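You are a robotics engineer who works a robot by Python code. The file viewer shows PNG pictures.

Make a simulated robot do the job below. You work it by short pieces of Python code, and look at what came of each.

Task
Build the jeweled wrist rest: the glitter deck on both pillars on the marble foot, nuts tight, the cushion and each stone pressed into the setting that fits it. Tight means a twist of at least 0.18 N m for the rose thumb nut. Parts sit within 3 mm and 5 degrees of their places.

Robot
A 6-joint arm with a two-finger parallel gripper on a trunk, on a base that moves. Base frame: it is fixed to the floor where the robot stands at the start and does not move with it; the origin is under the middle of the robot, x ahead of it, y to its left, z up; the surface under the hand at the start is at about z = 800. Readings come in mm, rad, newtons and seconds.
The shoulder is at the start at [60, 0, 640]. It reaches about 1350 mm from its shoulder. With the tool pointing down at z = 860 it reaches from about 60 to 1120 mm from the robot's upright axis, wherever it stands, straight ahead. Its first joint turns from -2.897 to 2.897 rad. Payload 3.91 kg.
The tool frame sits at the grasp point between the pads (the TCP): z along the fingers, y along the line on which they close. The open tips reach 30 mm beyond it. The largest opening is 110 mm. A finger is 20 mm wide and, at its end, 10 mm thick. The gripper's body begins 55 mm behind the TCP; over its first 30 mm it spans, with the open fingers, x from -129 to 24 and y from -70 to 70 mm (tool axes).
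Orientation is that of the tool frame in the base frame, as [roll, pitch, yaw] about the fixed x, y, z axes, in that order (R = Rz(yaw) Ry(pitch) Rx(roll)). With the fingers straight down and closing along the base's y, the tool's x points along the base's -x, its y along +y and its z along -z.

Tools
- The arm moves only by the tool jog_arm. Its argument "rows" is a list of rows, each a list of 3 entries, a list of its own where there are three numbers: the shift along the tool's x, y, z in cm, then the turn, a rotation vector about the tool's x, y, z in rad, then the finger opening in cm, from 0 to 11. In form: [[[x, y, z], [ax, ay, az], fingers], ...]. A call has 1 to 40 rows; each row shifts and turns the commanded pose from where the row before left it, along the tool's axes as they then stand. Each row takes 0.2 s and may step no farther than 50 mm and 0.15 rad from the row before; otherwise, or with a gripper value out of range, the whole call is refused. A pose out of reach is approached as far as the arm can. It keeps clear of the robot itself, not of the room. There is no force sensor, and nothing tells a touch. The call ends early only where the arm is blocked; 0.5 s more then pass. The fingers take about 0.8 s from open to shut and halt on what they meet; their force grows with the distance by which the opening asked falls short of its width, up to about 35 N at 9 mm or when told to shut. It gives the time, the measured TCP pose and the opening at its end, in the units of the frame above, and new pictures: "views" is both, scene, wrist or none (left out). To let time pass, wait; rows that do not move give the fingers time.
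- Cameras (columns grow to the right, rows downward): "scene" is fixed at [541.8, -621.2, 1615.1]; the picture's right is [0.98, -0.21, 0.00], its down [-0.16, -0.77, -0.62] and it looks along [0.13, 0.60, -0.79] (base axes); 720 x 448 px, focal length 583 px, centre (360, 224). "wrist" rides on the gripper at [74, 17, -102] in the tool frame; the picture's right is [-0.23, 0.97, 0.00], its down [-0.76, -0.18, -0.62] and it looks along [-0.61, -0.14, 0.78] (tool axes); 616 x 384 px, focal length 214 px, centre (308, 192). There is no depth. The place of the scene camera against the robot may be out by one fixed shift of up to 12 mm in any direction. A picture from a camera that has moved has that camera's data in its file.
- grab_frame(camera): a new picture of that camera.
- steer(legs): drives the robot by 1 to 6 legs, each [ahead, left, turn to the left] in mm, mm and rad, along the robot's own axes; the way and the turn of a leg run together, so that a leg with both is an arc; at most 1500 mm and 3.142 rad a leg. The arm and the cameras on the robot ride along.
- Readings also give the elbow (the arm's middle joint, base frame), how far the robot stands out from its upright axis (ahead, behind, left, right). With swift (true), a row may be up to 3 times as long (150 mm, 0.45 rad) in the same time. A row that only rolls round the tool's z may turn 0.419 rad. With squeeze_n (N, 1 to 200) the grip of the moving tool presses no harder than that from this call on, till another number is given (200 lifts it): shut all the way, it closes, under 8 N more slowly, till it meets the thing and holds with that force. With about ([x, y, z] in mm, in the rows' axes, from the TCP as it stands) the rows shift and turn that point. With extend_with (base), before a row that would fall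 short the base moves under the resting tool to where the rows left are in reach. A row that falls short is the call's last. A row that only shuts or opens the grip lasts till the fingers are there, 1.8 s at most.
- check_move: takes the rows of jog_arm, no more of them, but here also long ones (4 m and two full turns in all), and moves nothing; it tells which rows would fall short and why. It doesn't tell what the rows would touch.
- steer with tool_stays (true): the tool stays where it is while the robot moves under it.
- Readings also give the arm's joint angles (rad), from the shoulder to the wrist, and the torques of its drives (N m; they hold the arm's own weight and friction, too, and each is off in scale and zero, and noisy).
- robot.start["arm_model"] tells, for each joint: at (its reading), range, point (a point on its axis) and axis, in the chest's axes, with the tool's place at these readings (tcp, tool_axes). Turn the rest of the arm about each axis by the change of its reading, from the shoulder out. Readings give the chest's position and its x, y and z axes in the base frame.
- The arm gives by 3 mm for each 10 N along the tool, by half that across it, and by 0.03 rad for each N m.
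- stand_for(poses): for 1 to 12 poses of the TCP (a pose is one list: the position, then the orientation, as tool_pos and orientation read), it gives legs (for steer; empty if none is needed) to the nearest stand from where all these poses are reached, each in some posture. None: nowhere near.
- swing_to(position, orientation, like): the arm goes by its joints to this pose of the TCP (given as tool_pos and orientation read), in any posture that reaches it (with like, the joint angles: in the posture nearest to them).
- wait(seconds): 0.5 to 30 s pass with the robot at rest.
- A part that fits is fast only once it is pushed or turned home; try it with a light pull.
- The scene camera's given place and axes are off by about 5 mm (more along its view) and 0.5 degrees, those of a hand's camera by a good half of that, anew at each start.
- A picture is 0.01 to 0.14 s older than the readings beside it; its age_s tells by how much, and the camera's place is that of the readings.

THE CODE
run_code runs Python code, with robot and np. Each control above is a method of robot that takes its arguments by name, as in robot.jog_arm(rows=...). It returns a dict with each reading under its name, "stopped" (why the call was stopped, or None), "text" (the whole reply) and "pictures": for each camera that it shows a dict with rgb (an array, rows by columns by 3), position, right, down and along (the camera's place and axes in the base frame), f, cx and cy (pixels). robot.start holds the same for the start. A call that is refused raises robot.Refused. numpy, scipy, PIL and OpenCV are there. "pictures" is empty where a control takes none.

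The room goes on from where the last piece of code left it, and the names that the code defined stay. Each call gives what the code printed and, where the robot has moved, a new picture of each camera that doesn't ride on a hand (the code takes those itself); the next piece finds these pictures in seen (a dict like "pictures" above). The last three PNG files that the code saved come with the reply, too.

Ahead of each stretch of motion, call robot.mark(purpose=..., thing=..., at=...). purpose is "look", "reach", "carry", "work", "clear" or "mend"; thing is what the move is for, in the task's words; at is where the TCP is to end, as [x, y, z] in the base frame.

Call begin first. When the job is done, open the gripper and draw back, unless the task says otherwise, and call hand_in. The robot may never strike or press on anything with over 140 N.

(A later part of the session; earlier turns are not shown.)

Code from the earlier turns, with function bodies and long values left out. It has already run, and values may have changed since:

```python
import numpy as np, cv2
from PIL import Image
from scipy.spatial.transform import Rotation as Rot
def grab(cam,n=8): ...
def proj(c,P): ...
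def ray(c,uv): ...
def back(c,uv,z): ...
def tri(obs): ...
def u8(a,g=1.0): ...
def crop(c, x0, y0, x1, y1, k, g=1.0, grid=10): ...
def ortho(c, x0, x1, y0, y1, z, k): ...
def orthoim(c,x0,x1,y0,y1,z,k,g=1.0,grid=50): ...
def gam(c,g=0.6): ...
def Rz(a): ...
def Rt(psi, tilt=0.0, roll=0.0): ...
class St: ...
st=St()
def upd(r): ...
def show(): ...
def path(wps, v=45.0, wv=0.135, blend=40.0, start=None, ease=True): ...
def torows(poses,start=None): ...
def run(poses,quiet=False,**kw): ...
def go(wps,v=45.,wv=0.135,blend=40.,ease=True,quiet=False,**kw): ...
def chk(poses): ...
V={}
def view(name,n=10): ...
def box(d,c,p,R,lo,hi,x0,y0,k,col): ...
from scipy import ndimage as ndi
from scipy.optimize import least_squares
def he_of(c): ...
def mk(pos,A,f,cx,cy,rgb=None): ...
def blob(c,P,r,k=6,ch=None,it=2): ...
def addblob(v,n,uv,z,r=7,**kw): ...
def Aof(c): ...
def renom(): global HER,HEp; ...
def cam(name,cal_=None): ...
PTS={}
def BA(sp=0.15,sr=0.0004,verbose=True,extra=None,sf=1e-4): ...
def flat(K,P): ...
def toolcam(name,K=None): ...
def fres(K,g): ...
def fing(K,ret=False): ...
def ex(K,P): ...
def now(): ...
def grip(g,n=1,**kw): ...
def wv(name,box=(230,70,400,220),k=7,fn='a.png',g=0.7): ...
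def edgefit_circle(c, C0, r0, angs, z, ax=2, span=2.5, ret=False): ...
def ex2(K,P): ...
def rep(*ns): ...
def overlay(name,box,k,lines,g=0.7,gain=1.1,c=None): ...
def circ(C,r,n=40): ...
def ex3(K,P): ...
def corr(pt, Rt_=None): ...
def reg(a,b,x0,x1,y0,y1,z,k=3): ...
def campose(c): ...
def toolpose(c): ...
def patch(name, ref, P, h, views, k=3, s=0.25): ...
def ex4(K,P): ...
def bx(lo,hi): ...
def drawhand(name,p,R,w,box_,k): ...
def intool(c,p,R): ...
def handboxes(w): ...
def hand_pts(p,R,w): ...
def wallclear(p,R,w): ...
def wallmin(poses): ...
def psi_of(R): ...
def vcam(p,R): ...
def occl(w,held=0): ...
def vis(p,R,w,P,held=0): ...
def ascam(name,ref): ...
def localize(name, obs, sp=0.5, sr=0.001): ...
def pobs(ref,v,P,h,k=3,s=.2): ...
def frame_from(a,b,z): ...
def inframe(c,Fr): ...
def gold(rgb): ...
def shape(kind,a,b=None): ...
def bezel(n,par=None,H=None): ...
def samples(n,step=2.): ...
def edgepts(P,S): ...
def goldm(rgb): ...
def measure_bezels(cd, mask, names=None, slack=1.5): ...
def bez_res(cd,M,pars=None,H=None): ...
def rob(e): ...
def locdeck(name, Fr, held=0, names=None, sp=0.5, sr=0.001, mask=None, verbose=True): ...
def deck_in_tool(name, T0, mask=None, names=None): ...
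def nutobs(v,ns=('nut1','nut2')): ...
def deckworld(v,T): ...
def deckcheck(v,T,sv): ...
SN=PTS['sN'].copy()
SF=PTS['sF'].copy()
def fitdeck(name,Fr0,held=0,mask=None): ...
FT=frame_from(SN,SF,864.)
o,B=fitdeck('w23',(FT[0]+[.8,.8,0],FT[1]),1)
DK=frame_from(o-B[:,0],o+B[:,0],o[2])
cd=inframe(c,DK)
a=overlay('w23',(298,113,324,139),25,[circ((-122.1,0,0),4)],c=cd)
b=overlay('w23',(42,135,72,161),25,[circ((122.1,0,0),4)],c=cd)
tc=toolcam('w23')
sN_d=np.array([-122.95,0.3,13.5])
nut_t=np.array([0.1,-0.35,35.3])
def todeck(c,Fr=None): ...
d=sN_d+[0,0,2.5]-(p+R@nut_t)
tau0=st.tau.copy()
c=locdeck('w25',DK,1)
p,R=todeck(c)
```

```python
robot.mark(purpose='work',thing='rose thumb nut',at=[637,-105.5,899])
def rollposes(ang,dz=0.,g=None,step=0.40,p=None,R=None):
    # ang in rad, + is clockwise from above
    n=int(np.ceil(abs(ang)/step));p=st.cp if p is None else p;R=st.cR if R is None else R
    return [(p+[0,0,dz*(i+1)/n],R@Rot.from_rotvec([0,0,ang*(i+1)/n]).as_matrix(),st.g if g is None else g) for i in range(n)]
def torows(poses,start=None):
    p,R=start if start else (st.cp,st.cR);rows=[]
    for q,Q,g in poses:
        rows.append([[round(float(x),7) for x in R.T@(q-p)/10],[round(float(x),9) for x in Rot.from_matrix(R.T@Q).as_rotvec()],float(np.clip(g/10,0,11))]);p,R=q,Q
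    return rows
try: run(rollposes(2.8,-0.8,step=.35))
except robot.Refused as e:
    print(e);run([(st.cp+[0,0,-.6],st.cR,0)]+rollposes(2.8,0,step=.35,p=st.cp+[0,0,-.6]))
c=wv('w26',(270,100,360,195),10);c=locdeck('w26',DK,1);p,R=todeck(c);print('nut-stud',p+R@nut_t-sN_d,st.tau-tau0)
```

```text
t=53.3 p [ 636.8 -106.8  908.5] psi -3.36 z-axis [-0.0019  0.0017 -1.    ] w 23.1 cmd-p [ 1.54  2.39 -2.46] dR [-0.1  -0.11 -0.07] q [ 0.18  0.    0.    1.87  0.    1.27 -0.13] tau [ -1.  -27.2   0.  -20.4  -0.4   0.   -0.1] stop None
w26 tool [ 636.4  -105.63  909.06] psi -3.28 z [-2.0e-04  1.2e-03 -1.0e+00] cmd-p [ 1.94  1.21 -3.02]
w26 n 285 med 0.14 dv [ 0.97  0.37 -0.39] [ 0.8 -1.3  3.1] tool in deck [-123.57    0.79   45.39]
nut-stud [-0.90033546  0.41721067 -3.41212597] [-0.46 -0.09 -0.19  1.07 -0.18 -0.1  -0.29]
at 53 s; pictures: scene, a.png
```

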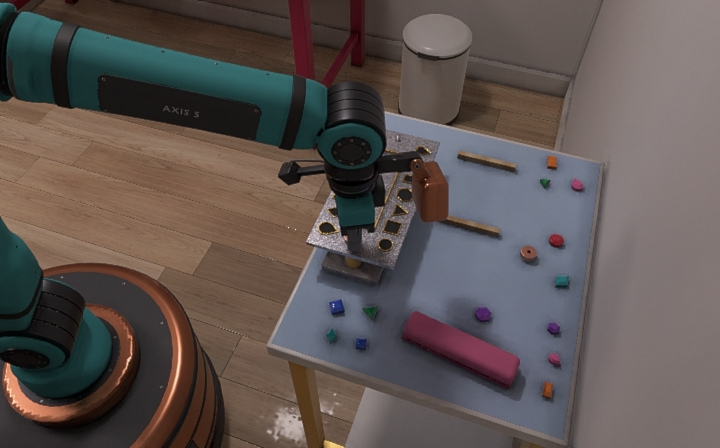

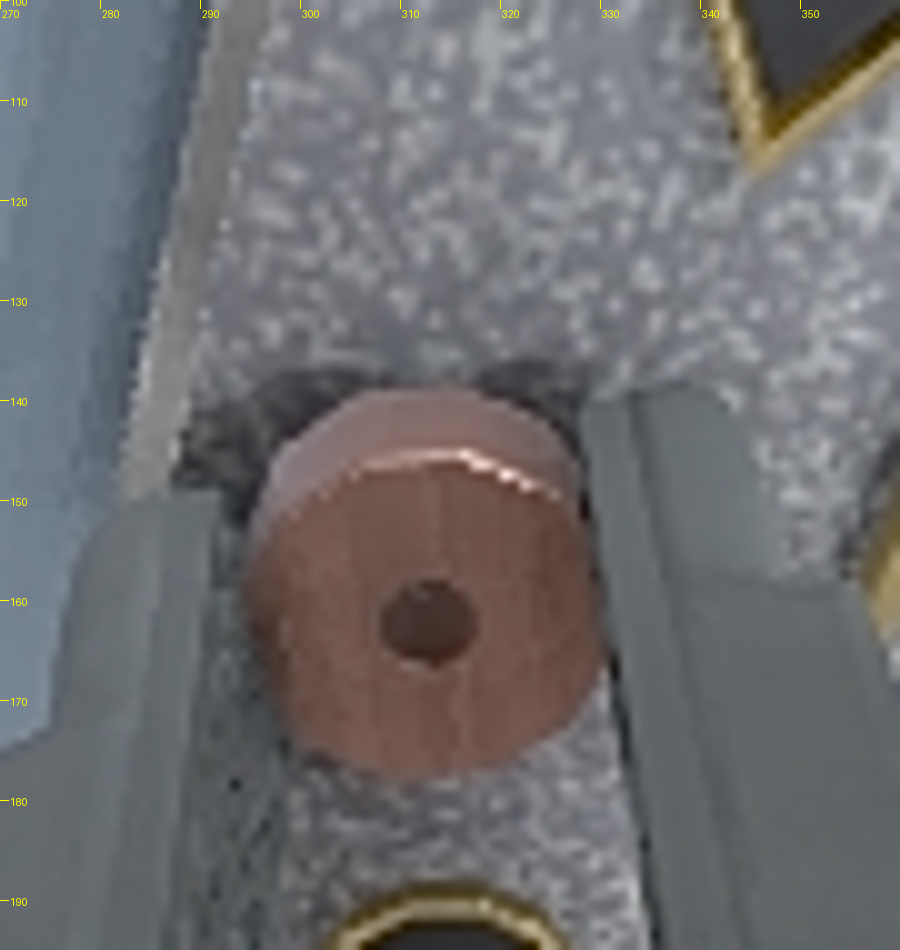

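```python
run(rollposes(3.0,-1.0,step=.38))
c=wv('w27',(270,100,360,195),10);c=locdeck('w27',DK,1);p,R=todeck(c);print('nut-stud',p+R@nut_t-sN_d,st.tau-tau0)
print(st.r['text'])
for v in ('w25','w26','w27'):
    tc=toolcam(v);print(v,blob(tc,(0,0,22.5),6,ch=1)[1].round(2));fitdeck(v,DK,1)
```

```text
t=55.5 p [ 637.3 -104.2  906.5] psi -174.79 z-axis [-7.0e-04 -3.7e-03 -1.0e+00] w 23.1 cmd-p [ 1.04 -0.21 -1.46] dR [ 0.21 -0.04 -0.53] q [ 0.18  0.    0.    1.87 -0.    1.26  2.87] tau [ -0.2 -26.2  -1.3 -20.3  -0.4   0.3   0.2] stop None
w27 tool [ 637.44 -104.79  907.35] psi -174.69 z [-0.0024 -0.0038 -1.    ] cmd-p [ 0.9   0.38 -2.31]
w27 n 270 med 0.12 dv [ 0.34 -0.17 -0.94] [0.6 0.6 0.7] tool in deck [-123.1     0.59   43.13]
nut-stud [ 0.03538115  0.45092243 -5.67171423] [ 0.28  0.94 -1.5   1.23 -0.21  0.19  0.  ]
t: 55.5
tool_pos: [637.3, -104.2, 906.5]
orientation: [3.138, 0.001, 0.091]
grip_width: 23.1
joint angles: [0.178, 0.002, 0.0, 1.871, -0.003, 1.265, 2.871]
joint torques: [-0.24, -26.21, -1.28, -20.27, -0.43, 0.33, 0.2]
elbow: [105.8, -5.4, 1235.6]
joints allow a turn about the tool's z of: [0.0, -5.76]
robot x, y, heading: [-1.4, 2.5, 0.0]
stands out: [739.0, 305.0, 305.0, 305.0]
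chest position: [61.1, -0.6, 639.2]
chest axes: [[1.0, 0.0, -0.003], [0.0, 1.0, 0.0003], [0.003, -0.0003, 1.0]]
w25 [ 0.12 -0.29 22.5 ]
w25 n 406 med 0.17 o [  17.86 -122.1    45.81] rot [-0.12  0.1  98.05]
deck [7.0185e+02 1.3000e-01 8.6332e+02] ang 58.91 normal [0.e+00 2.e-04 1.e+00]
w26 [-1.00e-01  1.00e-02  2.25e+01]
w26 n 283 med 0.12 o [-58.41 108.44  45.43] rot [  0.1    0.27 -61.92]
deck [ 7.0162e+02 -5.0000e-02  8.6351e+02] ang 58.82 normal [0.0021 0.0016 1.    ]
w27 [-0.04 -0.09 22.5 ]
w27 n 271 med 0.1 o [ 73.8  -98.74  42.3 ] rot [  0.51   0.22 126.46]
deck [7.0193e+02 1.0000e-01 8.6358e+02] ang 58.89 normal [-0.0047  0.0021  1.    ]
at 55 s; pictures: scene, a.png
```

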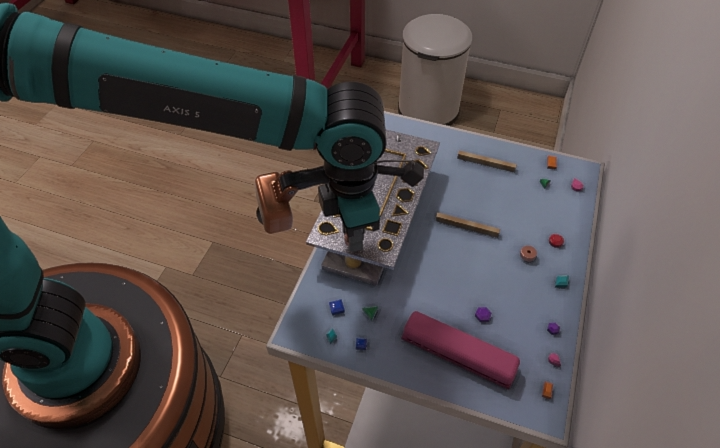

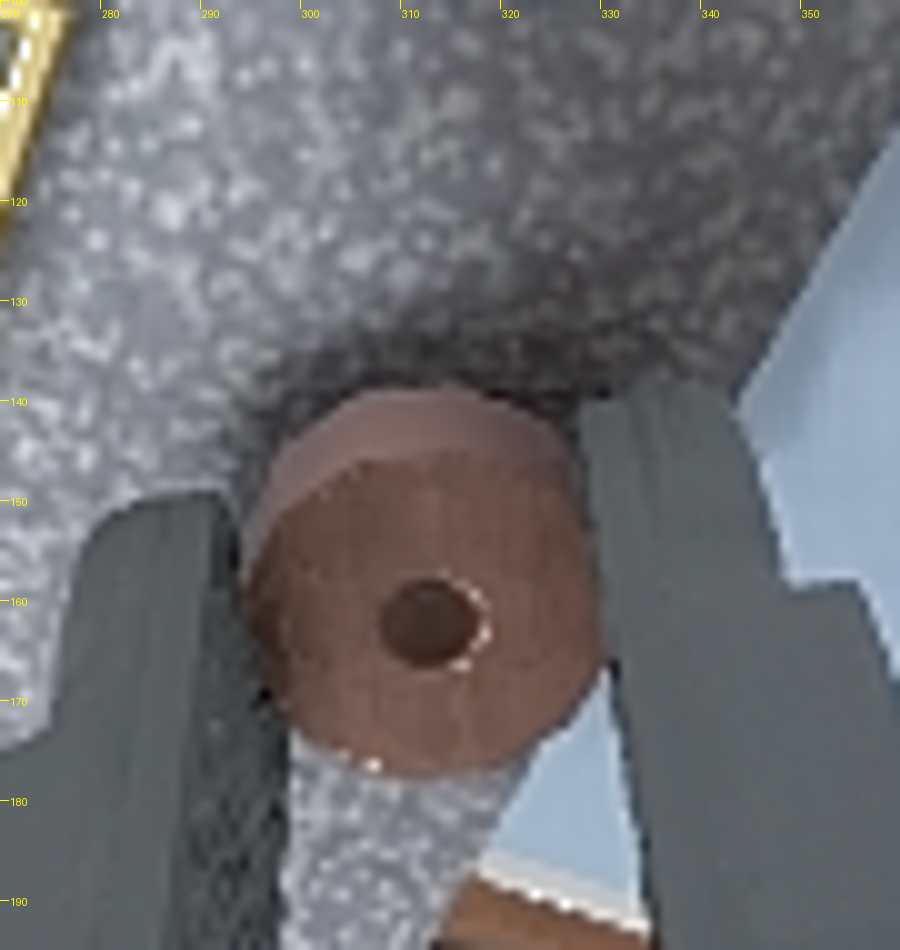

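```python
def stroke(feed,ang=5.76,sq=12,dz0=0.,dxy=(0,0),back_=None):
    back_=ang if back_ is None else back_
    ps=[(st.cp.copy(),st.cR.copy(),33)]
    q=rollposes(-back_,dz0,33,step=.41);q=[(p+np.array([*dxy,0])*(i+1)/len(q),R,g) for i,(p,R,g) in enumerate(q)];ps+=q
    p,R,_=ps[-1];ps+=[(p,R,33),(p,R,0)]
    if ang>0: ps+=rollposes(ang,-feed,0,step=.39,p=p,R=R)
    return run(ps,squeeze_n=sq)
def nutstate(name,sd):
    c=wv(name,(270,100,360,195),10);c=locdeck(name,DK,1);p,R=todeck(c);tc=toolcam(name)
    print('axis-stud',(p+R@[0,0,30]-sd).round(2)[:2],'hole in tool',blob(tc,(0,0,22.5),6,ch=1)[1].round(2),'tau',(st.tau-tau0).round(2));return p
stroke(3.2)
p=nutstate('w28',sN_d)
```

```text
t=64.0 p [ 636.3 -104.2  905.4] psi -175.47 z-axis [-6.0e-04 -4.7e-03 -1.0e+00] w 23.7 cmd-p [ 2.04 -0.21 -3.56] dR [ 0.27 -0.04  0.16] q [ 0.18  0.    0.    1.87 -0.    1.26  2.88] tau [ -1.1 -23.8  -1.1 -17.7  -0.3   0.2   0.1] stop None
w28 tool [ 636.62 -104.9   905.59] psi -175.45 z [-0.0023 -0.0048 -1.    ] cmd-p [ 1.71  0.49 -3.74]
w28 n 271 med 0.12 dv [ 0.93 -0.16 -0.34] [1.  0.3 1.7] tool in deck [-123.31    0.73   41.97]
axis-stud [-0.5   0.44] hole in tool [ 2.08  0.1  22.5 ] tau [-0.61  3.32 -1.35  3.78 -0.12  0.05 -0.09]
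at 64 s; pictures: scene, a.png
```

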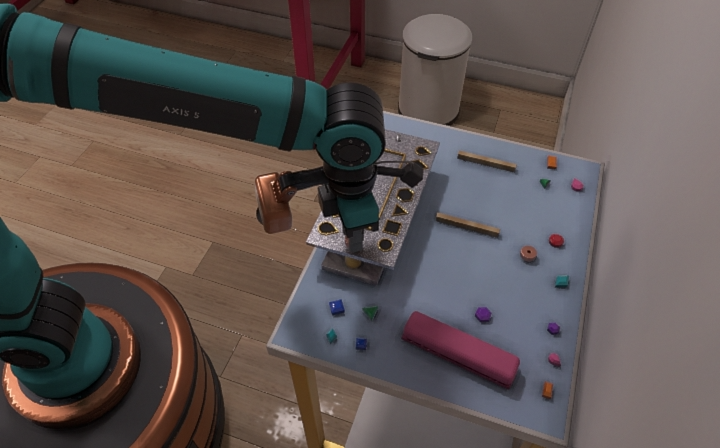

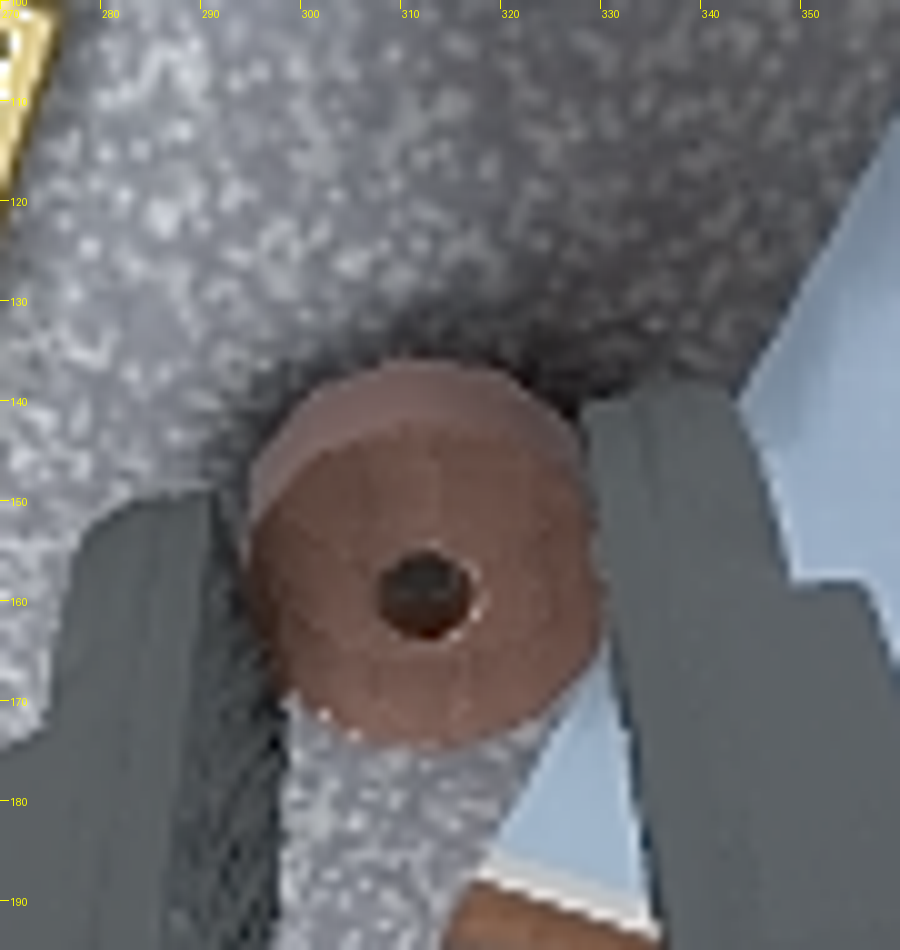

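```python
def nuttop(name,sd):
    cd=inframe(cam(name),DK);z=16.
    for i in range(3):
        u,P,d=blob(cd,(sd[0],sd[1],z),6.5,ch=1);r=ray(cd,u);t=((sd[:2]-cd['position'][:2])@r[:2])/(r[:2]@r[:2]);z=cd['position'][2]+t*r[2]
    return round(z,2)
print([nuttop(v,sN_d) for v in ('w27','w28')])
stroke(1.3,dz0=0.5)
p=nutstate('w29',sN_d);print(nuttop('w29',sN_d))
```

```text
[np.float64(21.39), np.float64(16.91)]
t=72.3 p [ 637.3 -105.3  902.5] psi -175.07 z-axis [-8.0e-04 -2.7e-03 -1.0e+00] w 23.7 cmd-p [ 1.04  0.89 -1.46] dR [ 0.15 -0.04 -0.24] q [ 0.18  0.    0.    1.88 -0.    1.26  2.88] tau [ -0.6 -25.9  -1.3 -19.6  -0.7   0.4   0.1] stop None
w29 tool [ 637.82 -105.2   902.54] psi -175.04 z [-0.0011 -0.0036 -1.    ] cmd-p [ 0.52  0.79 -1.5 ]
w29 n 269 med 0.11 dv [0.11 0.08 0.08] [0.8 0.3 0.4] tool in deck [-123.17    0.39   39.34]
axis-stud [-0.31  0.08] hole in tool [-2.10e-01 -1.00e-02  2.25e+01] tau [-0.05  1.22 -1.53  1.91 -0.46  0.22 -0.1 ]
17.5
at 72 s; pictures: scene, a.png
```

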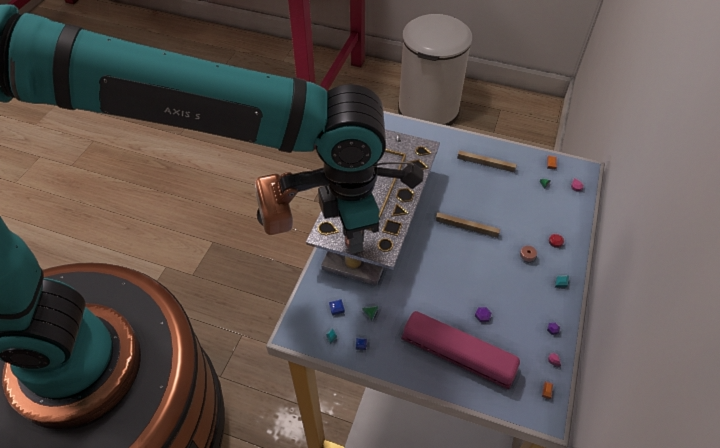

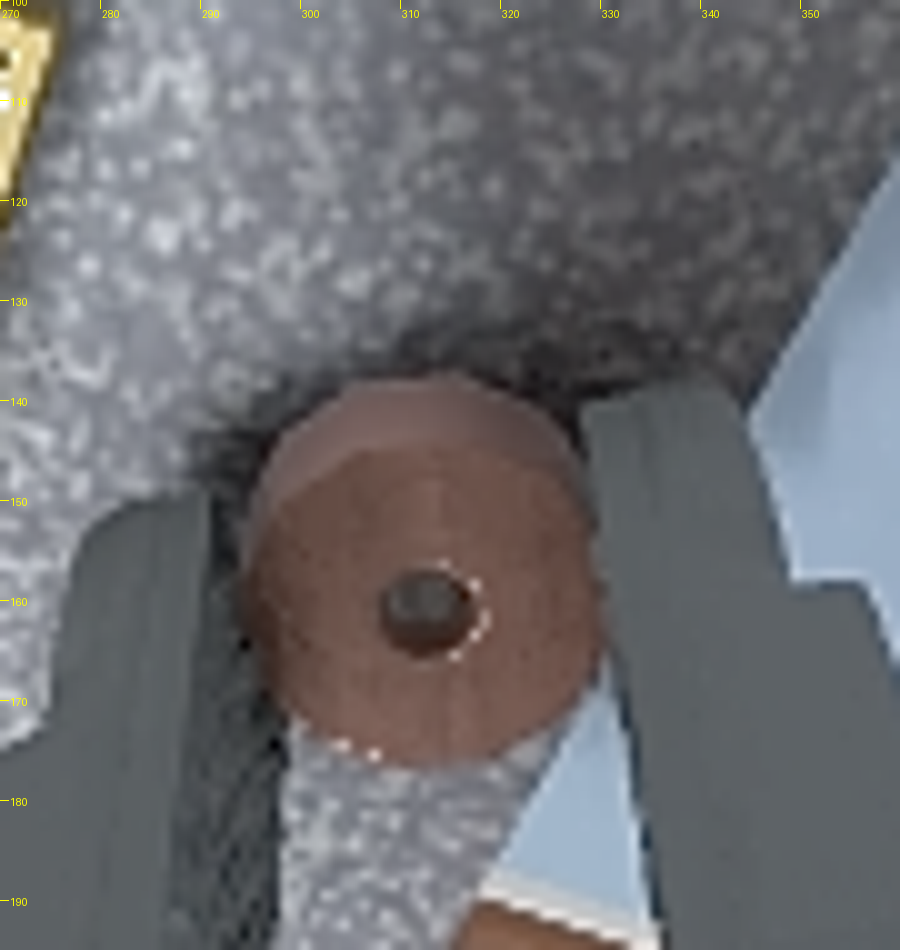

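```python
def polyfit_edges(c,poly3d,x0,sel=None,span=2.0,prior=None,step=1.2,its=3,chan=None,margin=1.0):
    # poly3d(x)-> list of (A,B) 3D segments; fits x to the strongest nearby edges
    x=np.array(x0,float);I=np.sqrt(np.clip(c['rgb'],0,None)).astype(np.float32) if chan is None else chan[...,None].astype(np.float32)
    for it in range(its):
        segs=poly3d(x);obs=[]
        for i,(A,B_) in enumerate(segs):
            L=np.linalg.norm(B_-A)
            for s in np.linspace(min(.5,margin/L),max(.5,1-margin/L),max(1,int((L-2*margin)/step)+1)):
                a=proj(c,A+s*(B_-A));t=proj(c,B_)-proj(c,A);t/=np.linalg.norm(t);n=np.array([t[1],-t[0]])
                if sel is not None and not sel(a): continue
                ss=np.arange(-span-1,span+1.01,.1);uv=(a+ss[:,None]*n-.5).astype(np.float32)
                pr=cv2.remap(I,uv[None,:,0],uv[None,:,1],cv2.INTER_LINEAR)[0].reshape(len(ss),-1)
                g=np.linalg.norm(ndi.gaussian_filter1d(pr,5,axis=0,order=1,mode='nearest'),axis=1);j=g[10:-10].argmax()+10
                if 10<j<len(ss)-11: obs.append((i,s,a+ss[j]*n,n))
        def res(y):
            sg=poly3d(y);P=np.array([sg[i][0]+s*(sg[i][1]-sg[i][0]) for i,s,_,_ in obs]);e=((proj(c,P)-np.array([o[2] for o in obs]))*np.array([o[3] for o in obs])).sum(1)
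            return np.concatenate([rob(e/.25),(y-np.array(x0))/(prior if prior is not None else 100)])
        f=least_squares(res,x);x=f.x;span=max(1.2,span*.7)
    return x,float(np.median(np.abs(f.fun[:len(obs)]))*.25),len(obs)
def nutfit(name,sd,z0):
    cd=inframe(cam(name),DK);m=occl(V[name]['w']);best=None
    def poly(x):
        t=np.radians(x[1]+np.arange(0,360,30));lat=cd['right']*[1,1,0];P=np.c_[sd[0]+x[2]*np.cos(t),sd[1]+x[2]*np.sin(t),np.full(12,x[0])]+x[3]*lat
        return [(P[i],P[(i+1)%12]) for i in range(12)]
    for a0 in (0,10,20):
        x,e,n=polyfit_edges(cd,poly,[z0,a0,12.6,0],sel=lambda a:297<a[0]<327,span=2.5,prior=np.array([5,30,.3,1]))
        if best is None or e<best[1]:best=(x,e,n)
    x=best[0];return 'top %.2f ang %.1f r %.2f lat %.2f err %.2f'%(x[0],x[1]%30,x[2],x[3],best[1]),x[0]
for v,z in (('w25',23),('w27',20.6),('w28',17),('w29',16.3)):print(v,nutfit(v,sN_d,z)[0])
zt=15.6
for k in (30,31):
    stroke(0.8);p=nutstate('w%d'%k,sN_d);s,zt=nutfit('w%d'%k,sN_d,zt);print(s)
```

```text
w25 top 24.10 ang 10.2 r 12.82 lat 0.44 err 0.14
w27 top 21.47 ang 15.4 r 12.91 lat -0.02 err 0.20
w28 top 17.08 ang 27.3 r 13.01 lat -0.09 err 0.15
w29 top 16.00 ang 14.2 r 12.92 lat 0.11 err 0.06
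t=80.8 p [ 636.6 -106.7  901.6] psi -175.42 z-axis [ 0.0014 -0.0055 -1.    ] w 23.7 cmd-p [ 1.74  2.29 -1.36] dR [0.31 0.08 0.1 ] q [ 0.18  0.    0.    1.88 -0.    1.25  2.88] tau [ -0.7 -28.4  -1.9 -18.3  -0.5   0.9   0. ] stop None
w30 tool [ 636.97 -105.42  901.51] psi -175.33 z [ 0.0018 -0.0052 -1.    ] cmd-p [ 1.37  1.   -1.26]
w30 n 269 med 0.11 dv [ 0.7   0.37 -0.35] [1.  0.1 2.6] tool in deck [-123.24    0.65   37.88]
axis-stud [-0.37  0.24] hole in tool [ 0.14 -0.12 22.5 ] tau [-0.22 -1.26 -2.09  3.23 -0.25  0.78 -0.18]
top 14.92 ang 0.9 r 12.89 lat 0.20 err 0.16
t=89.3 p [ 638.  -105.1  899.9] psi -175.07 z-axis [ 1.e-03 -3.e-04 -1.e+00] w 23.7 cmd-p [ 0.34  0.69 -0.46] dR [ 0.02  0.06 -0.24] q [ 0.18  0.    0.    1.88 -0.    1.25  2.88] tau [ -0.5 -25.9  -0.8 -20.4  -0.5   0.3   0.2] stop None
w31 tool [ 638.1  -105.11  900.38] psi -175.14 z [-5.e-04 -8.e-04 -1.e+00] cmd-p [ 0.24  0.7  -0.94]
w31 n 263 med 0.12 dv [ 0.09 -0.01 -0.53] [0.4 0.3 1.9] tool in deck [-123.03    0.16   36.58]
axis-stud [-0.11 -0.13] hole in tool [-0.39 -0.81 22.5 ] tau [ 0.06  1.29 -1.05  1.07 -0.26  0.18  0.04]
top 14.30 ang 15.7 r 12.97 lat 0.02 err 0.14
at 89 s; pictures: scene, a.png
```

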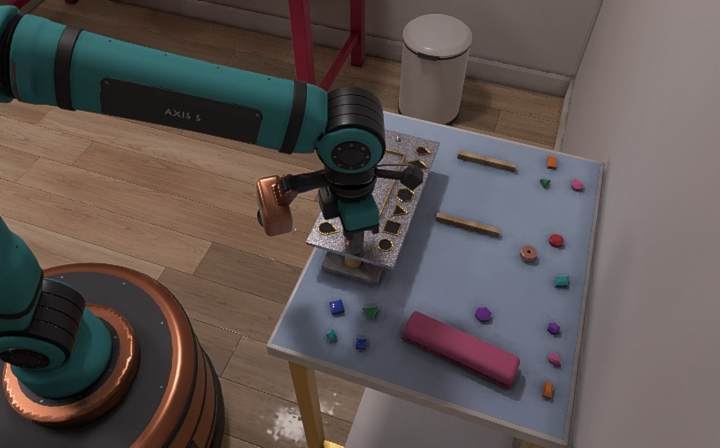

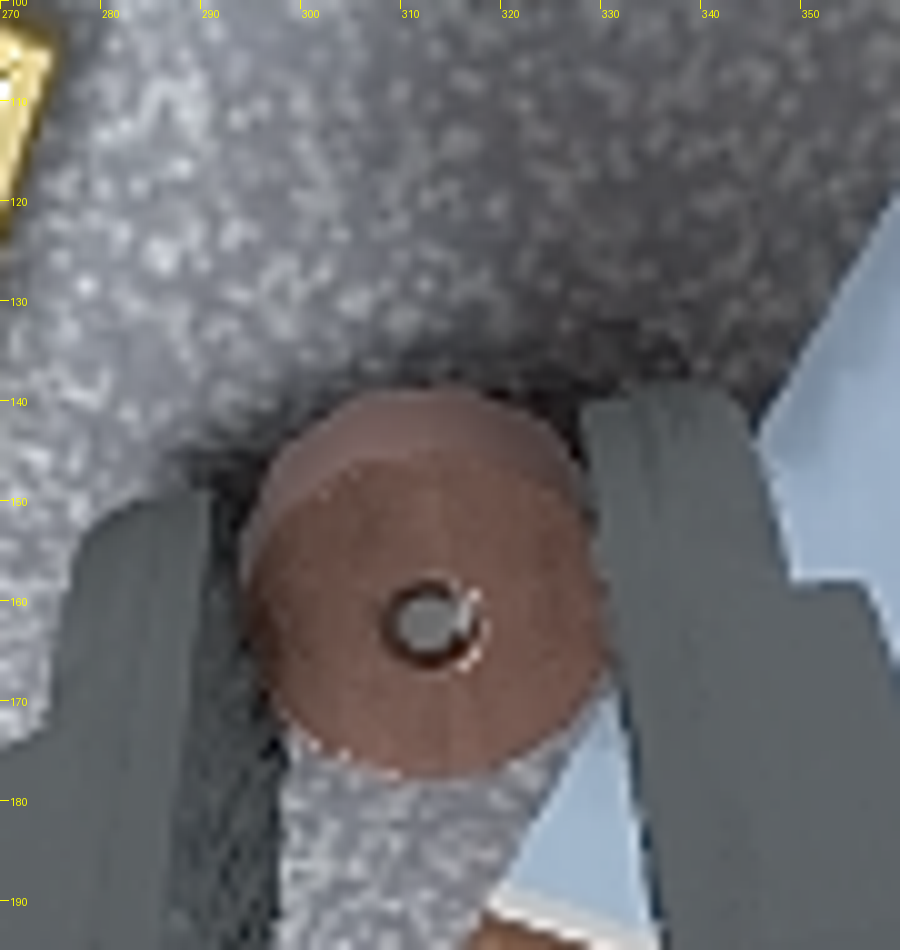

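```python
stroke(0.9,dz0=0.8);p=nutstate('w32',sN_d);s,zt=nutfit('w32',sN_d,13.4);print(s,st.r['joint torques'])
```

```text
t=97.9 p [ 637.2 -105.4  900.5] psi -175.42 z-axis [-0.0048 -0.003  -1.    ] w 25.4 cmd-p [ 1.14  0.99 -1.16] dR [ 0.17 -0.27  0.1 ] q [ 0.18  0.    0.    1.88 -0.    1.25  2.88] tau [ -1.2 -25.8  -0.9 -20.   -0.3   0.2   0.3] stop None
w32 tool [ 637.68 -105.4   901.  ] psi -175.34 z [-0.0052 -0.0034 -1.    ] cmd-p [ 0.66  0.99 -1.66]
w32 n 264 med 0.13 dv [ 0.35  0.32 -1.38] [0.8 0.2 3.2] tool in deck [-123.08    0.32   36.34]
axis-stud [-0.28  0.12] hole in tool [ 0.22 -0.93 22.5 ] tau [-0.63  1.37 -1.16  1.54 -0.09  0.03  0.08]
top 13.94 ang 26.2 r 12.93 lat 0.15 err 0.12 [-1.15, -25.78, -0.94, -19.96, -0.31, 0.17, 0.28]
at 98 s; pictures: scene, a.png
```

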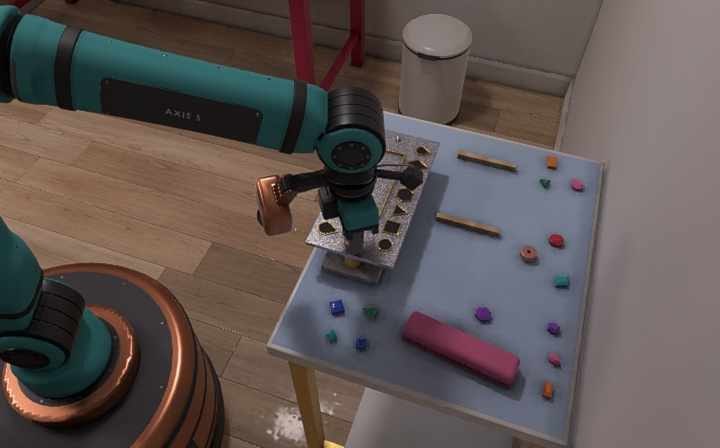

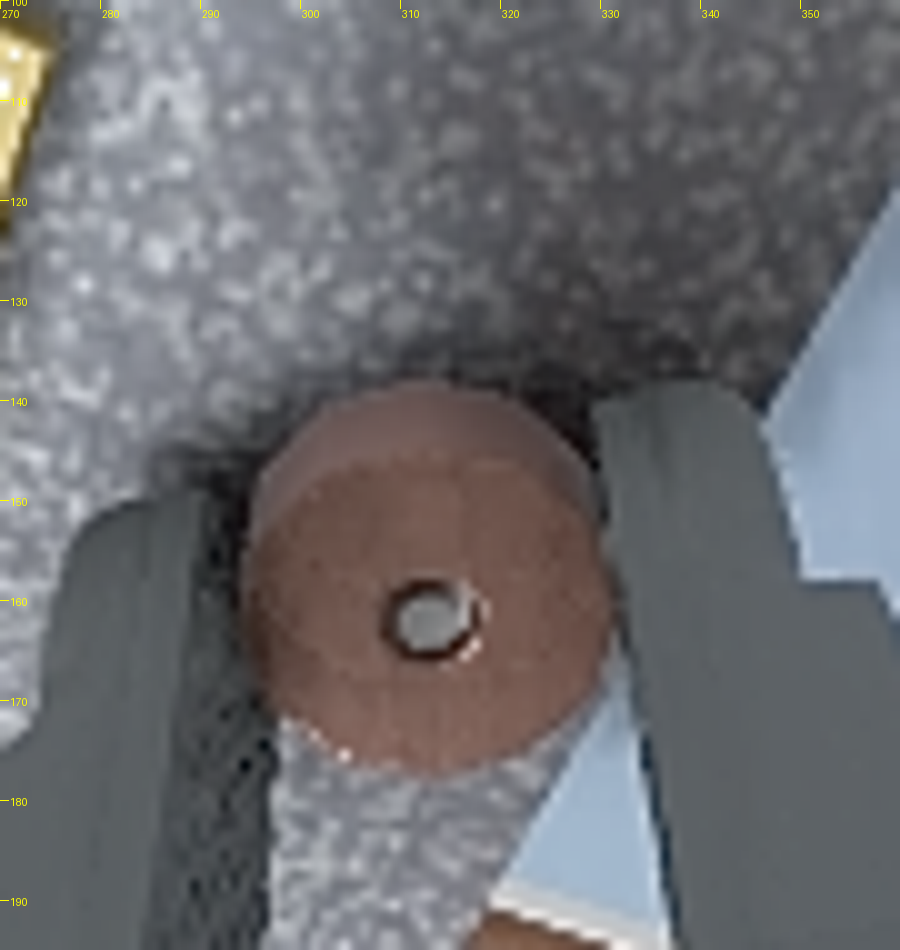

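```python
r=robot.check_move(rows=[[[0,0,0],[0,0,0],0]]);print(r.keys())
def torq(n=4):
    T=[st.tau]
    for i in range(n): r=robot.wait(seconds=.5);upd(r);T.append(st.tau)
    return np.array(T)
T=torq(3);print(T[:,6],T.mean(0).round(2),st.w)
fitdeck('w32',DK,1)
```

```text
dict_keys(['stopped', 'text', 'every row is in reach', 'pictures'])
[0.28 0.2  0.1  0.03] [ -0.9  -26.49  -0.77 -19.84  -0.45   0.08   0.15] 25.4
w32 n 264 med 0.11 o [ 72.73 -99.49  35.55] rot [  0.5    0.24 125.96]
deck [7.0191e+02 1.0000e-01 8.6346e+02] ang 58.88 normal [-0.0024  0.0017  1.    ]
at 99 s; pictures: scene
```

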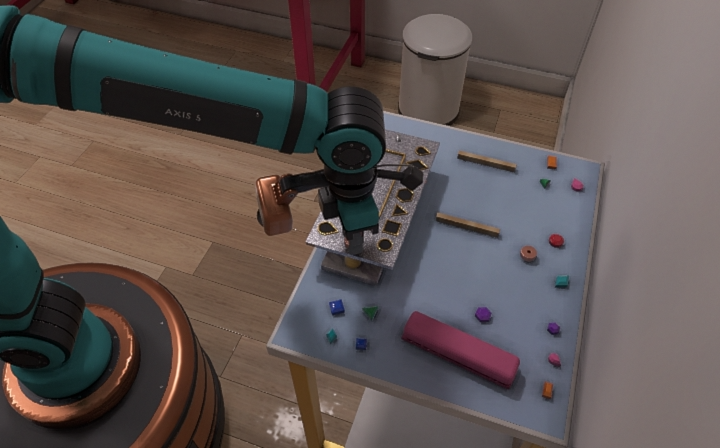

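```python
stroke(0,ang=np.radians(5),sq=26,back_=np.radians(38))
T=torq(2);print(T[:,6],T[:,6].mean(),st.w,st.q[6])
run(rollposes(np.radians(5),step=.05));T=torq(2);print(T[:,6],T[:,6].mean(),st.w,st.q[6])
p=nutstate('w33',sN_d);print(nutfit('w33',sN_d,13.9)[0]);fitdeck('w33',DK,1)
```

```text
t=102.4 p [ 636.9 -105.6  897.9] psi -142.47 z-axis [-0.0049 -0.0018 -1.    ] w 23.9 cmd-p [1.44 1.19 1.44] dR [ 0.1  -0.28  0.16] q [0.18 0.   0.   1.88 0.   1.25 2.31] tau [ -0.  -26.4  -2.  -20.9  -0.9  -0.3   0.2] stop None
[0.24 0.14 0.15] 0.17666666666666667 23.9 2.306
t=104.5 p [ 636.6 -105.8  897.9] psi -147.17 z-axis [-5.6e-03 -5.0e-04 -1.0e+00] w 23.5 cmd-p [1.74 1.39 1.44] dR [ 0.03 -0.32 -0.15] q [0.18 0.   0.   1.88 0.   1.26 2.39] tau [ -1.8 -28.6  -0.6 -21.6  -0.3   0.3   0.2] stop None
[0.19 0.16 0.29] 0.2133333333333333 23.5 2.389
w33 tool [ 636.99 -105.38  898.74] psi -147.32 z [-5.9e-03  1.0e-04 -1.0e+00] cmd-p [1.35 0.97 0.6 ]
w33 n 199 med 0.12 dv [ 0.93 -0.05  0.07] [1.1 0.7 3.5] tool in deck [-123.45    0.23   35.53]
axis-stud [-0.57  0.12] hole in tool [-0.11 -0.58 22.5 ] tau [-0.19 -1.35 -1.61  0.02 -0.29  0.09  0.09]
top 14.62 ang 25.2 r 12.51 lat 0.20 err 0.16
w33 n 200 med 0.13 o [111.22 -53.79  35.04] rot [  0.43   0.76 154.  ]
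deck [7.0188e+02 1.6000e-01 8.6347e+02] ang 58.88 normal [-0.0041  0.0017  1.    ]
at 106 s; pictures: scene, a.png
```

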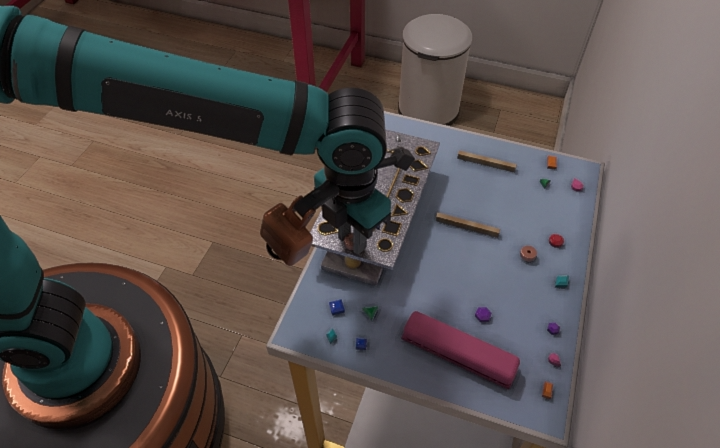

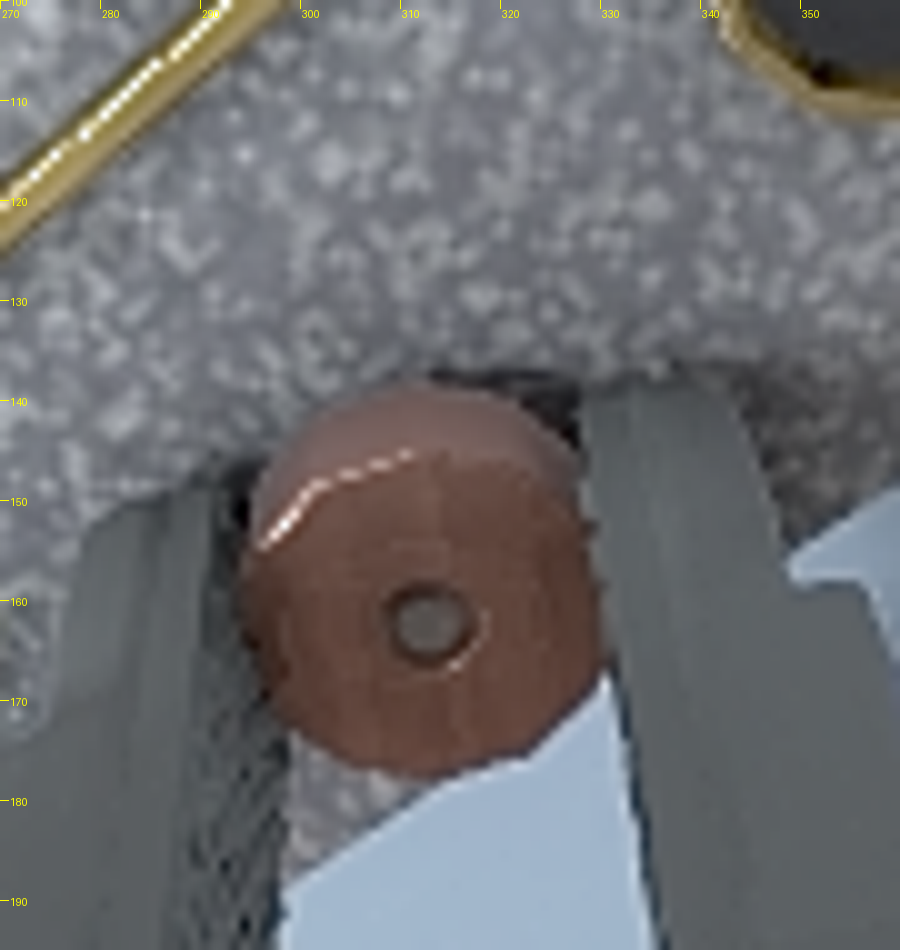

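```python
def nutfit(name,sd,z0,N=10):
    cd=inframe(cam(name),DK);best=None
    def poly(x):
        t=np.radians(x[1]+np.arange(N)*360/N);lat=cd['right']*[1,1,0];P=np.c_[sd[0]+x[2]*np.cos(t),sd[1]+x[2]*np.sin(t),np.full(N,x[0])]+x[3]*lat
        return [(P[i],P[(i+1)%N]) for i in range(N)]
    for a0 in (0,9,18,27):
        x,e,n=polyfit_edges(cd,poly,[z0,a0,13,0],sel=lambda a:297<a[0]<327,span=2.,prior=np.array([5,30,.3,1]),step=.7)
        if best is None or e<best[1]:best=(x,e,n)
    x=best[0];ta=np.degrees(np.arctan2(*(DK[1].T@cam(name)['R'][:,1])[[1,0]]));per=360/N
    return 'top %.2f ang %.1f r %.2f lat %.2f err %.2f | tool past flats (cw+) %.1f'%(x[0],x[1]%per,x[2],x[3],best[1],(x[1]+per/2-ta+per/2)%per-per/2),x[0],x[1]%per
for N in (10,):
  for v,z in (('w25',24),('w27',21.4),('w28',17),('w29',16.),('w30',15),('w31',14.3),('w32',13.9),('w33',13.9)):print(N,v,nutfit(v,sN_d,z,N)[0],V[v]['w'])
a=[np.array(orthoim(gam(inframe(cam(v),DK),.6),-141,-105,-18,18,14,14,1.2,grid=100)) for v in ('w31','w32','w33')]
Image.fromarray(np.concatenate(a,1)).save('a.png')
```

```text
10 w25 top 24.11 ang 31.9 r 13.02 lat 0.39 err 0.21 | tool past flats (cw+) 5.9 24.3
10 w27 top 21.47 ang 28.5 r 13.14 lat 0.07 err 0.18 | tool past flats (cw+) 10.1 23.1
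10 w28 top 17.01 ang 10.6 r 13.11 lat 0.05 err 0.16 | tool past flats (cw+) -7.1 23.7
10 w29 top 15.98 ang 26.0 r 13.11 lat 0.20 err 0.15 | tool past flats (cw+) 7.9 23.7
10 w30 top 15.14 ang 9.4 r 13.10 lat 0.10 err 0.23 | tool past flats (cw+) -8.5 23.7
10 w31 top 14.18 ang 28.5 r 13.16 lat 0.18 err 0.15 | tool past flats (cw+) 10.4 23.7
10 w32 top 14.17 ang 35.8 r 13.07 lat -0.06 err 0.22 | tool past flats (cw+) 17.9 25.4
10 w33 top 14.57 ang 32.4 r 12.65 lat 0.31 err 0.19 | tool past flats (cw+) -13.6 23.5
at 106 s; pictures: a.png
```

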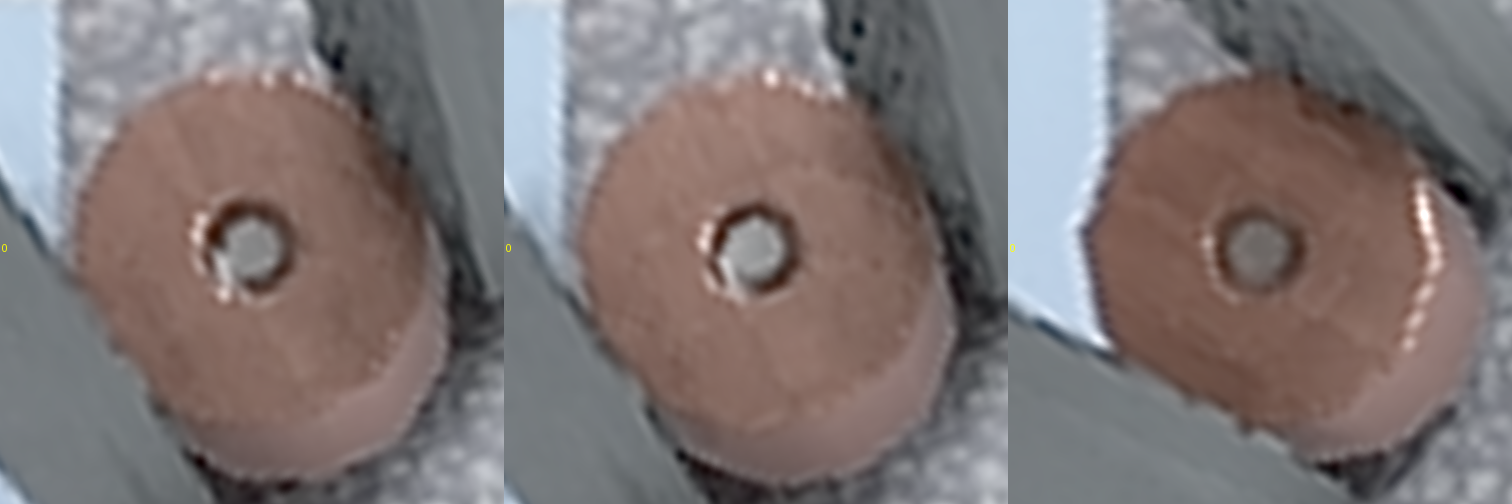

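```python
for N in (11,):
  for v,z in (('w25',24),('w26',23),('w27',21.4),('w28',17),('w29',16.),('w30',15),('w31',14.3),('w32',13.9),('w33',13.9)):print(N,v,nutfit(v,sN_d,z,N)[0],V[v]['w'])
a=[np.array(orthoim(gam(cam(v),.6),PTS['nut2'][0]-18,PTS['nut2'][0]+18,PTS['nut2'][1]-18,PTS['nut2'][1]+18,814,14,1.2,grid=1000)) for v in ('w13','w14','w16')]
Image.fromarray(np.concatenate(a,1)).save('a.png')
```

```text
11 w25 top 23.88 ang 2.7 r 13.04 lat 0.53 err 0.15 | tool past flats (cw+) -5.4 24.3
11 w26 top 22.49 ang 13.6 r 12.78 lat -0.29 err 0.20 | tool past flats (cw+) 2.0 23.1
11 w27 top 21.62 ang 21.2 r 13.04 lat -0.05 err 0.16 | tool past flats (cw+) -15.2 23.1
11 w28 top 17.05 ang 30.5 r 13.02 lat -0.07 err 0.17 | tool past flats (cw+) -5.2 23.7
11 w29 top 16.03 ang 17.6 r 13.03 lat 0.13 err 0.17 | tool past flats (cw+) 14.3 23.7
11 w30 top 15.09 ang 1.5 r 12.99 lat 0.16 err 0.16 | tool past flats (cw+) -1.7 23.7
11 w31 top 14.23 ang 2.2 r 13.12 lat 0.01 err 0.16 | tool past flats (cw+) -1.2 23.7
11 w32 top 14.06 ang 2.5 r 13.02 lat 0.01 err 0.20 | tool past flats (cw+) -0.7 25.4
11 w33 top 14.57 ang 28.1 r 12.72 lat 0.55 err 0.18 | tool past flats (cw+) -3.2 23.5
at 106 s; pictures: a.png
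```

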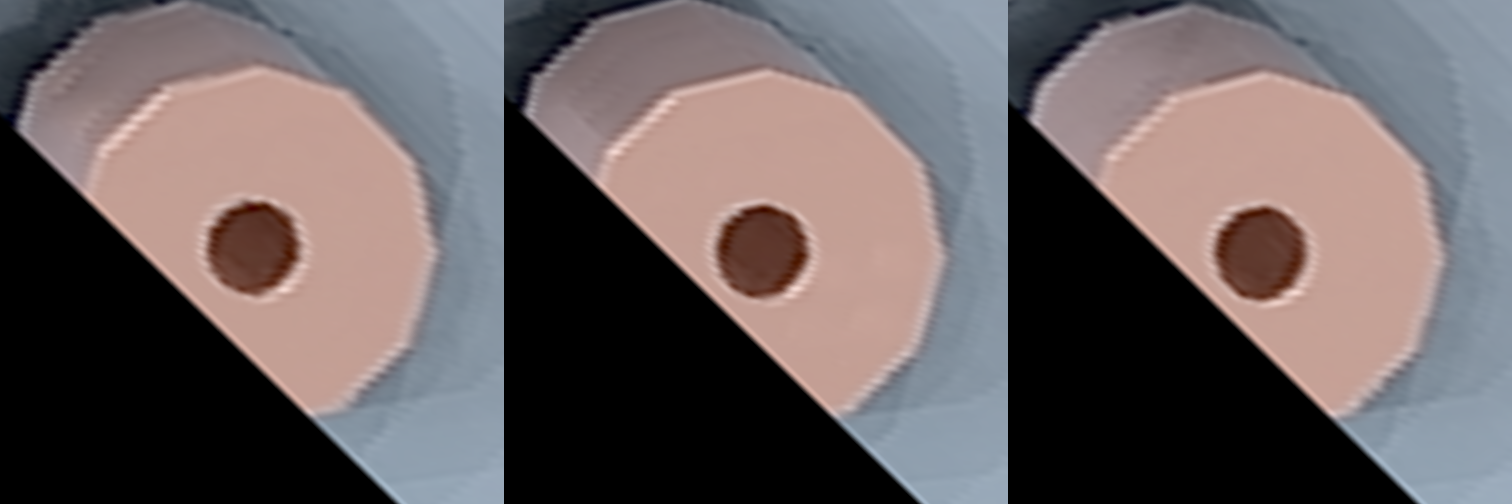

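```python
run(rollposes(np.radians(8),step=.05));T=torq(3);print(T[:,6],T[:,6].mean(),st.w,st.q[6])
p=nutstate('w34',sN_d);print(nutfit('w34',sN_d,13.9,12)[0],nutfit('w33',sN_d,13.9,12)[0],nutfit('w32',sN_d,13.9,12)[0],sep='\n');fitdeck('w34',DK,1)
```

```text
t=106.6 p [ 636.7 -105.6  898. ] psi -154.62 z-axis [-0.0039 -0.0012 -1.    ] w 23.5 cmd-p [1.64 1.19 1.34] dR [ 0.07 -0.22 -0.7 ] q [ 0.18  0.    0.    1.88 -0.    1.25  2.52] tau [ -0.1 -27.4  -1.3 -21.2  -0.4   0.2   0.5] stop None
[ 0.46  0.36 -0.03  0.1 ] 0.2225 23.5 2.525
w34 tool [ 637.   -105.32  898.83] psi -155.13 z [-3.6e-03  4.0e-04 -1.0e+00] cmd-p [1.33 0.91 0.51]
w34 n 211 med 0.13 dv [ 0.96  0.   -0.07] [1.1 0.  3.9] tool in deck [-123.32    0.25   35.49]
axis-stud [-0.39  0.07] hole in tool [-0.06 -0.42 22.5 ] tau [ 0.48 -1.77 -0.73  1.1  -0.09  0.08 -0.1 ]
top 14.15 ang 20.3 r 12.80 lat 0.51 err 0.20 | tool past flats (cw+) 9.1
top 14.57 ang 25.3 r 12.50 lat 0.29 err 0.16 | tool past flats (cw+) 6.4
top 13.87 ang 26.1 r 12.90 lat 0.18 err 0.19 | tool past flats (cw+) 5.1
w34 n 212 med 0.13 o [102.72 -68.28  35.36] rot [1.4000e-01 4.1000e-01 1.4622e+02]
deck [7.0191e+02 1.3000e-01 8.6333e+02] ang 58.87 normal [-0.0014  0.0013  1.    ]
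at 108 s; pictures: scene, a.png
```

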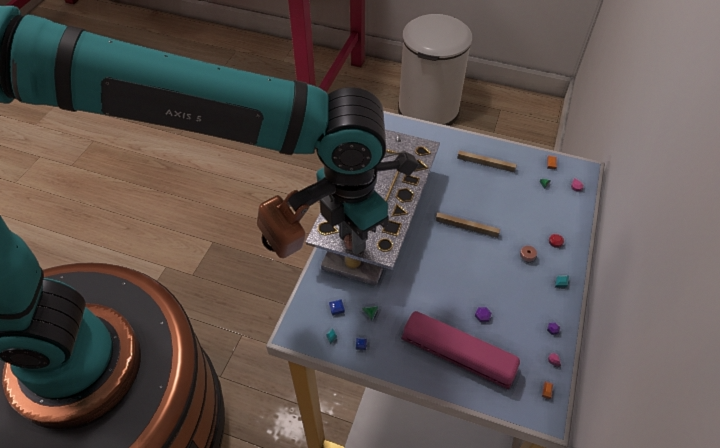

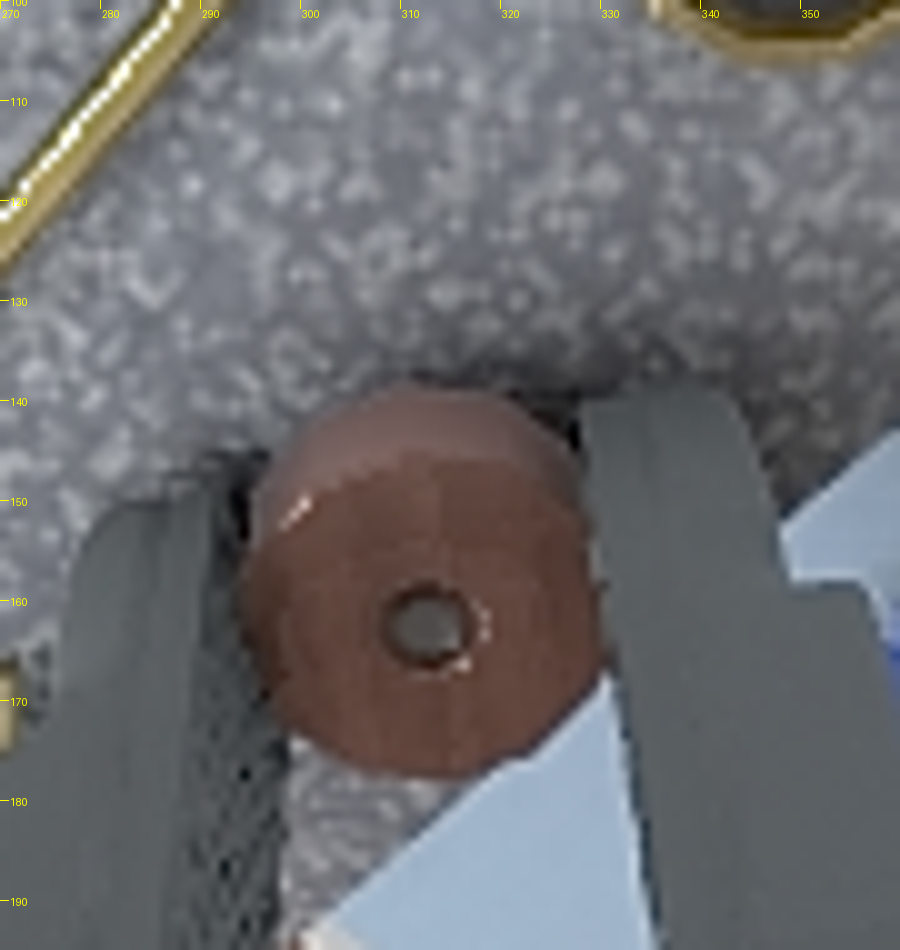

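```python
run(rollposes(np.radians(5),step=.09));print(st.r['joint torques'],st.w,st.q[6])
p=nutstate('w35',sN_d);print(nutfit('w35',sN_d,13.9,12)[0]);fitdeck('w35',DK,1)
```

```text
t=108.9 p [ 637.1 -105.5  898. ] psi -159.83 z-axis [-0.0037  0.0014 -1.    ] w 23.6 cmd-p [1.24 1.09 1.34] dR [-0.08 -0.21 -0.48] q [0.18 0.01 0.   1.88 0.   1.26 2.61] tau [ -1.2 -28.8  -1.4 -21.2  -0.3  -0.    0.5] stop None
[-1.23, -28.8, -1.45, -21.24, -0.29, -0.04, 0.49] 23.6 2.611
w35 tool [ 637.41 -104.9   898.57] psi -159.88 z [-6.e-03  7.e-04 -1.e+00] cmd-p [0.93 0.49 0.77]
w35 n 226 med 0.13 dv [ 0.99 -0.22  0.13] [1.  0.2 3.5] tool in deck [-1.2292e+02 -2.0000e-02  3.5430e+01]
axis-stud [-0.03 -0.13] hole in tool [-1.95  0.31 22.5 ] tau [-0.71 -1.65 -1.67  0.26 -0.07 -0.18  0.29]
top 13.99 ang 15.7 r 12.80 lat 0.44 err 0.22 | tool past flats (cw+) 9.3
w35 n 227 med 0.12 o [ 96.3  -76.5   35.02] rot [  0.45   0.56 141.46]
deck [7.0192e+02 1.3000e-01 8.6346e+02] ang 58.86 normal [-3.2e-03  4.0e-04  1.0e+00]
at 109 s; pictures: scene, a.png
```

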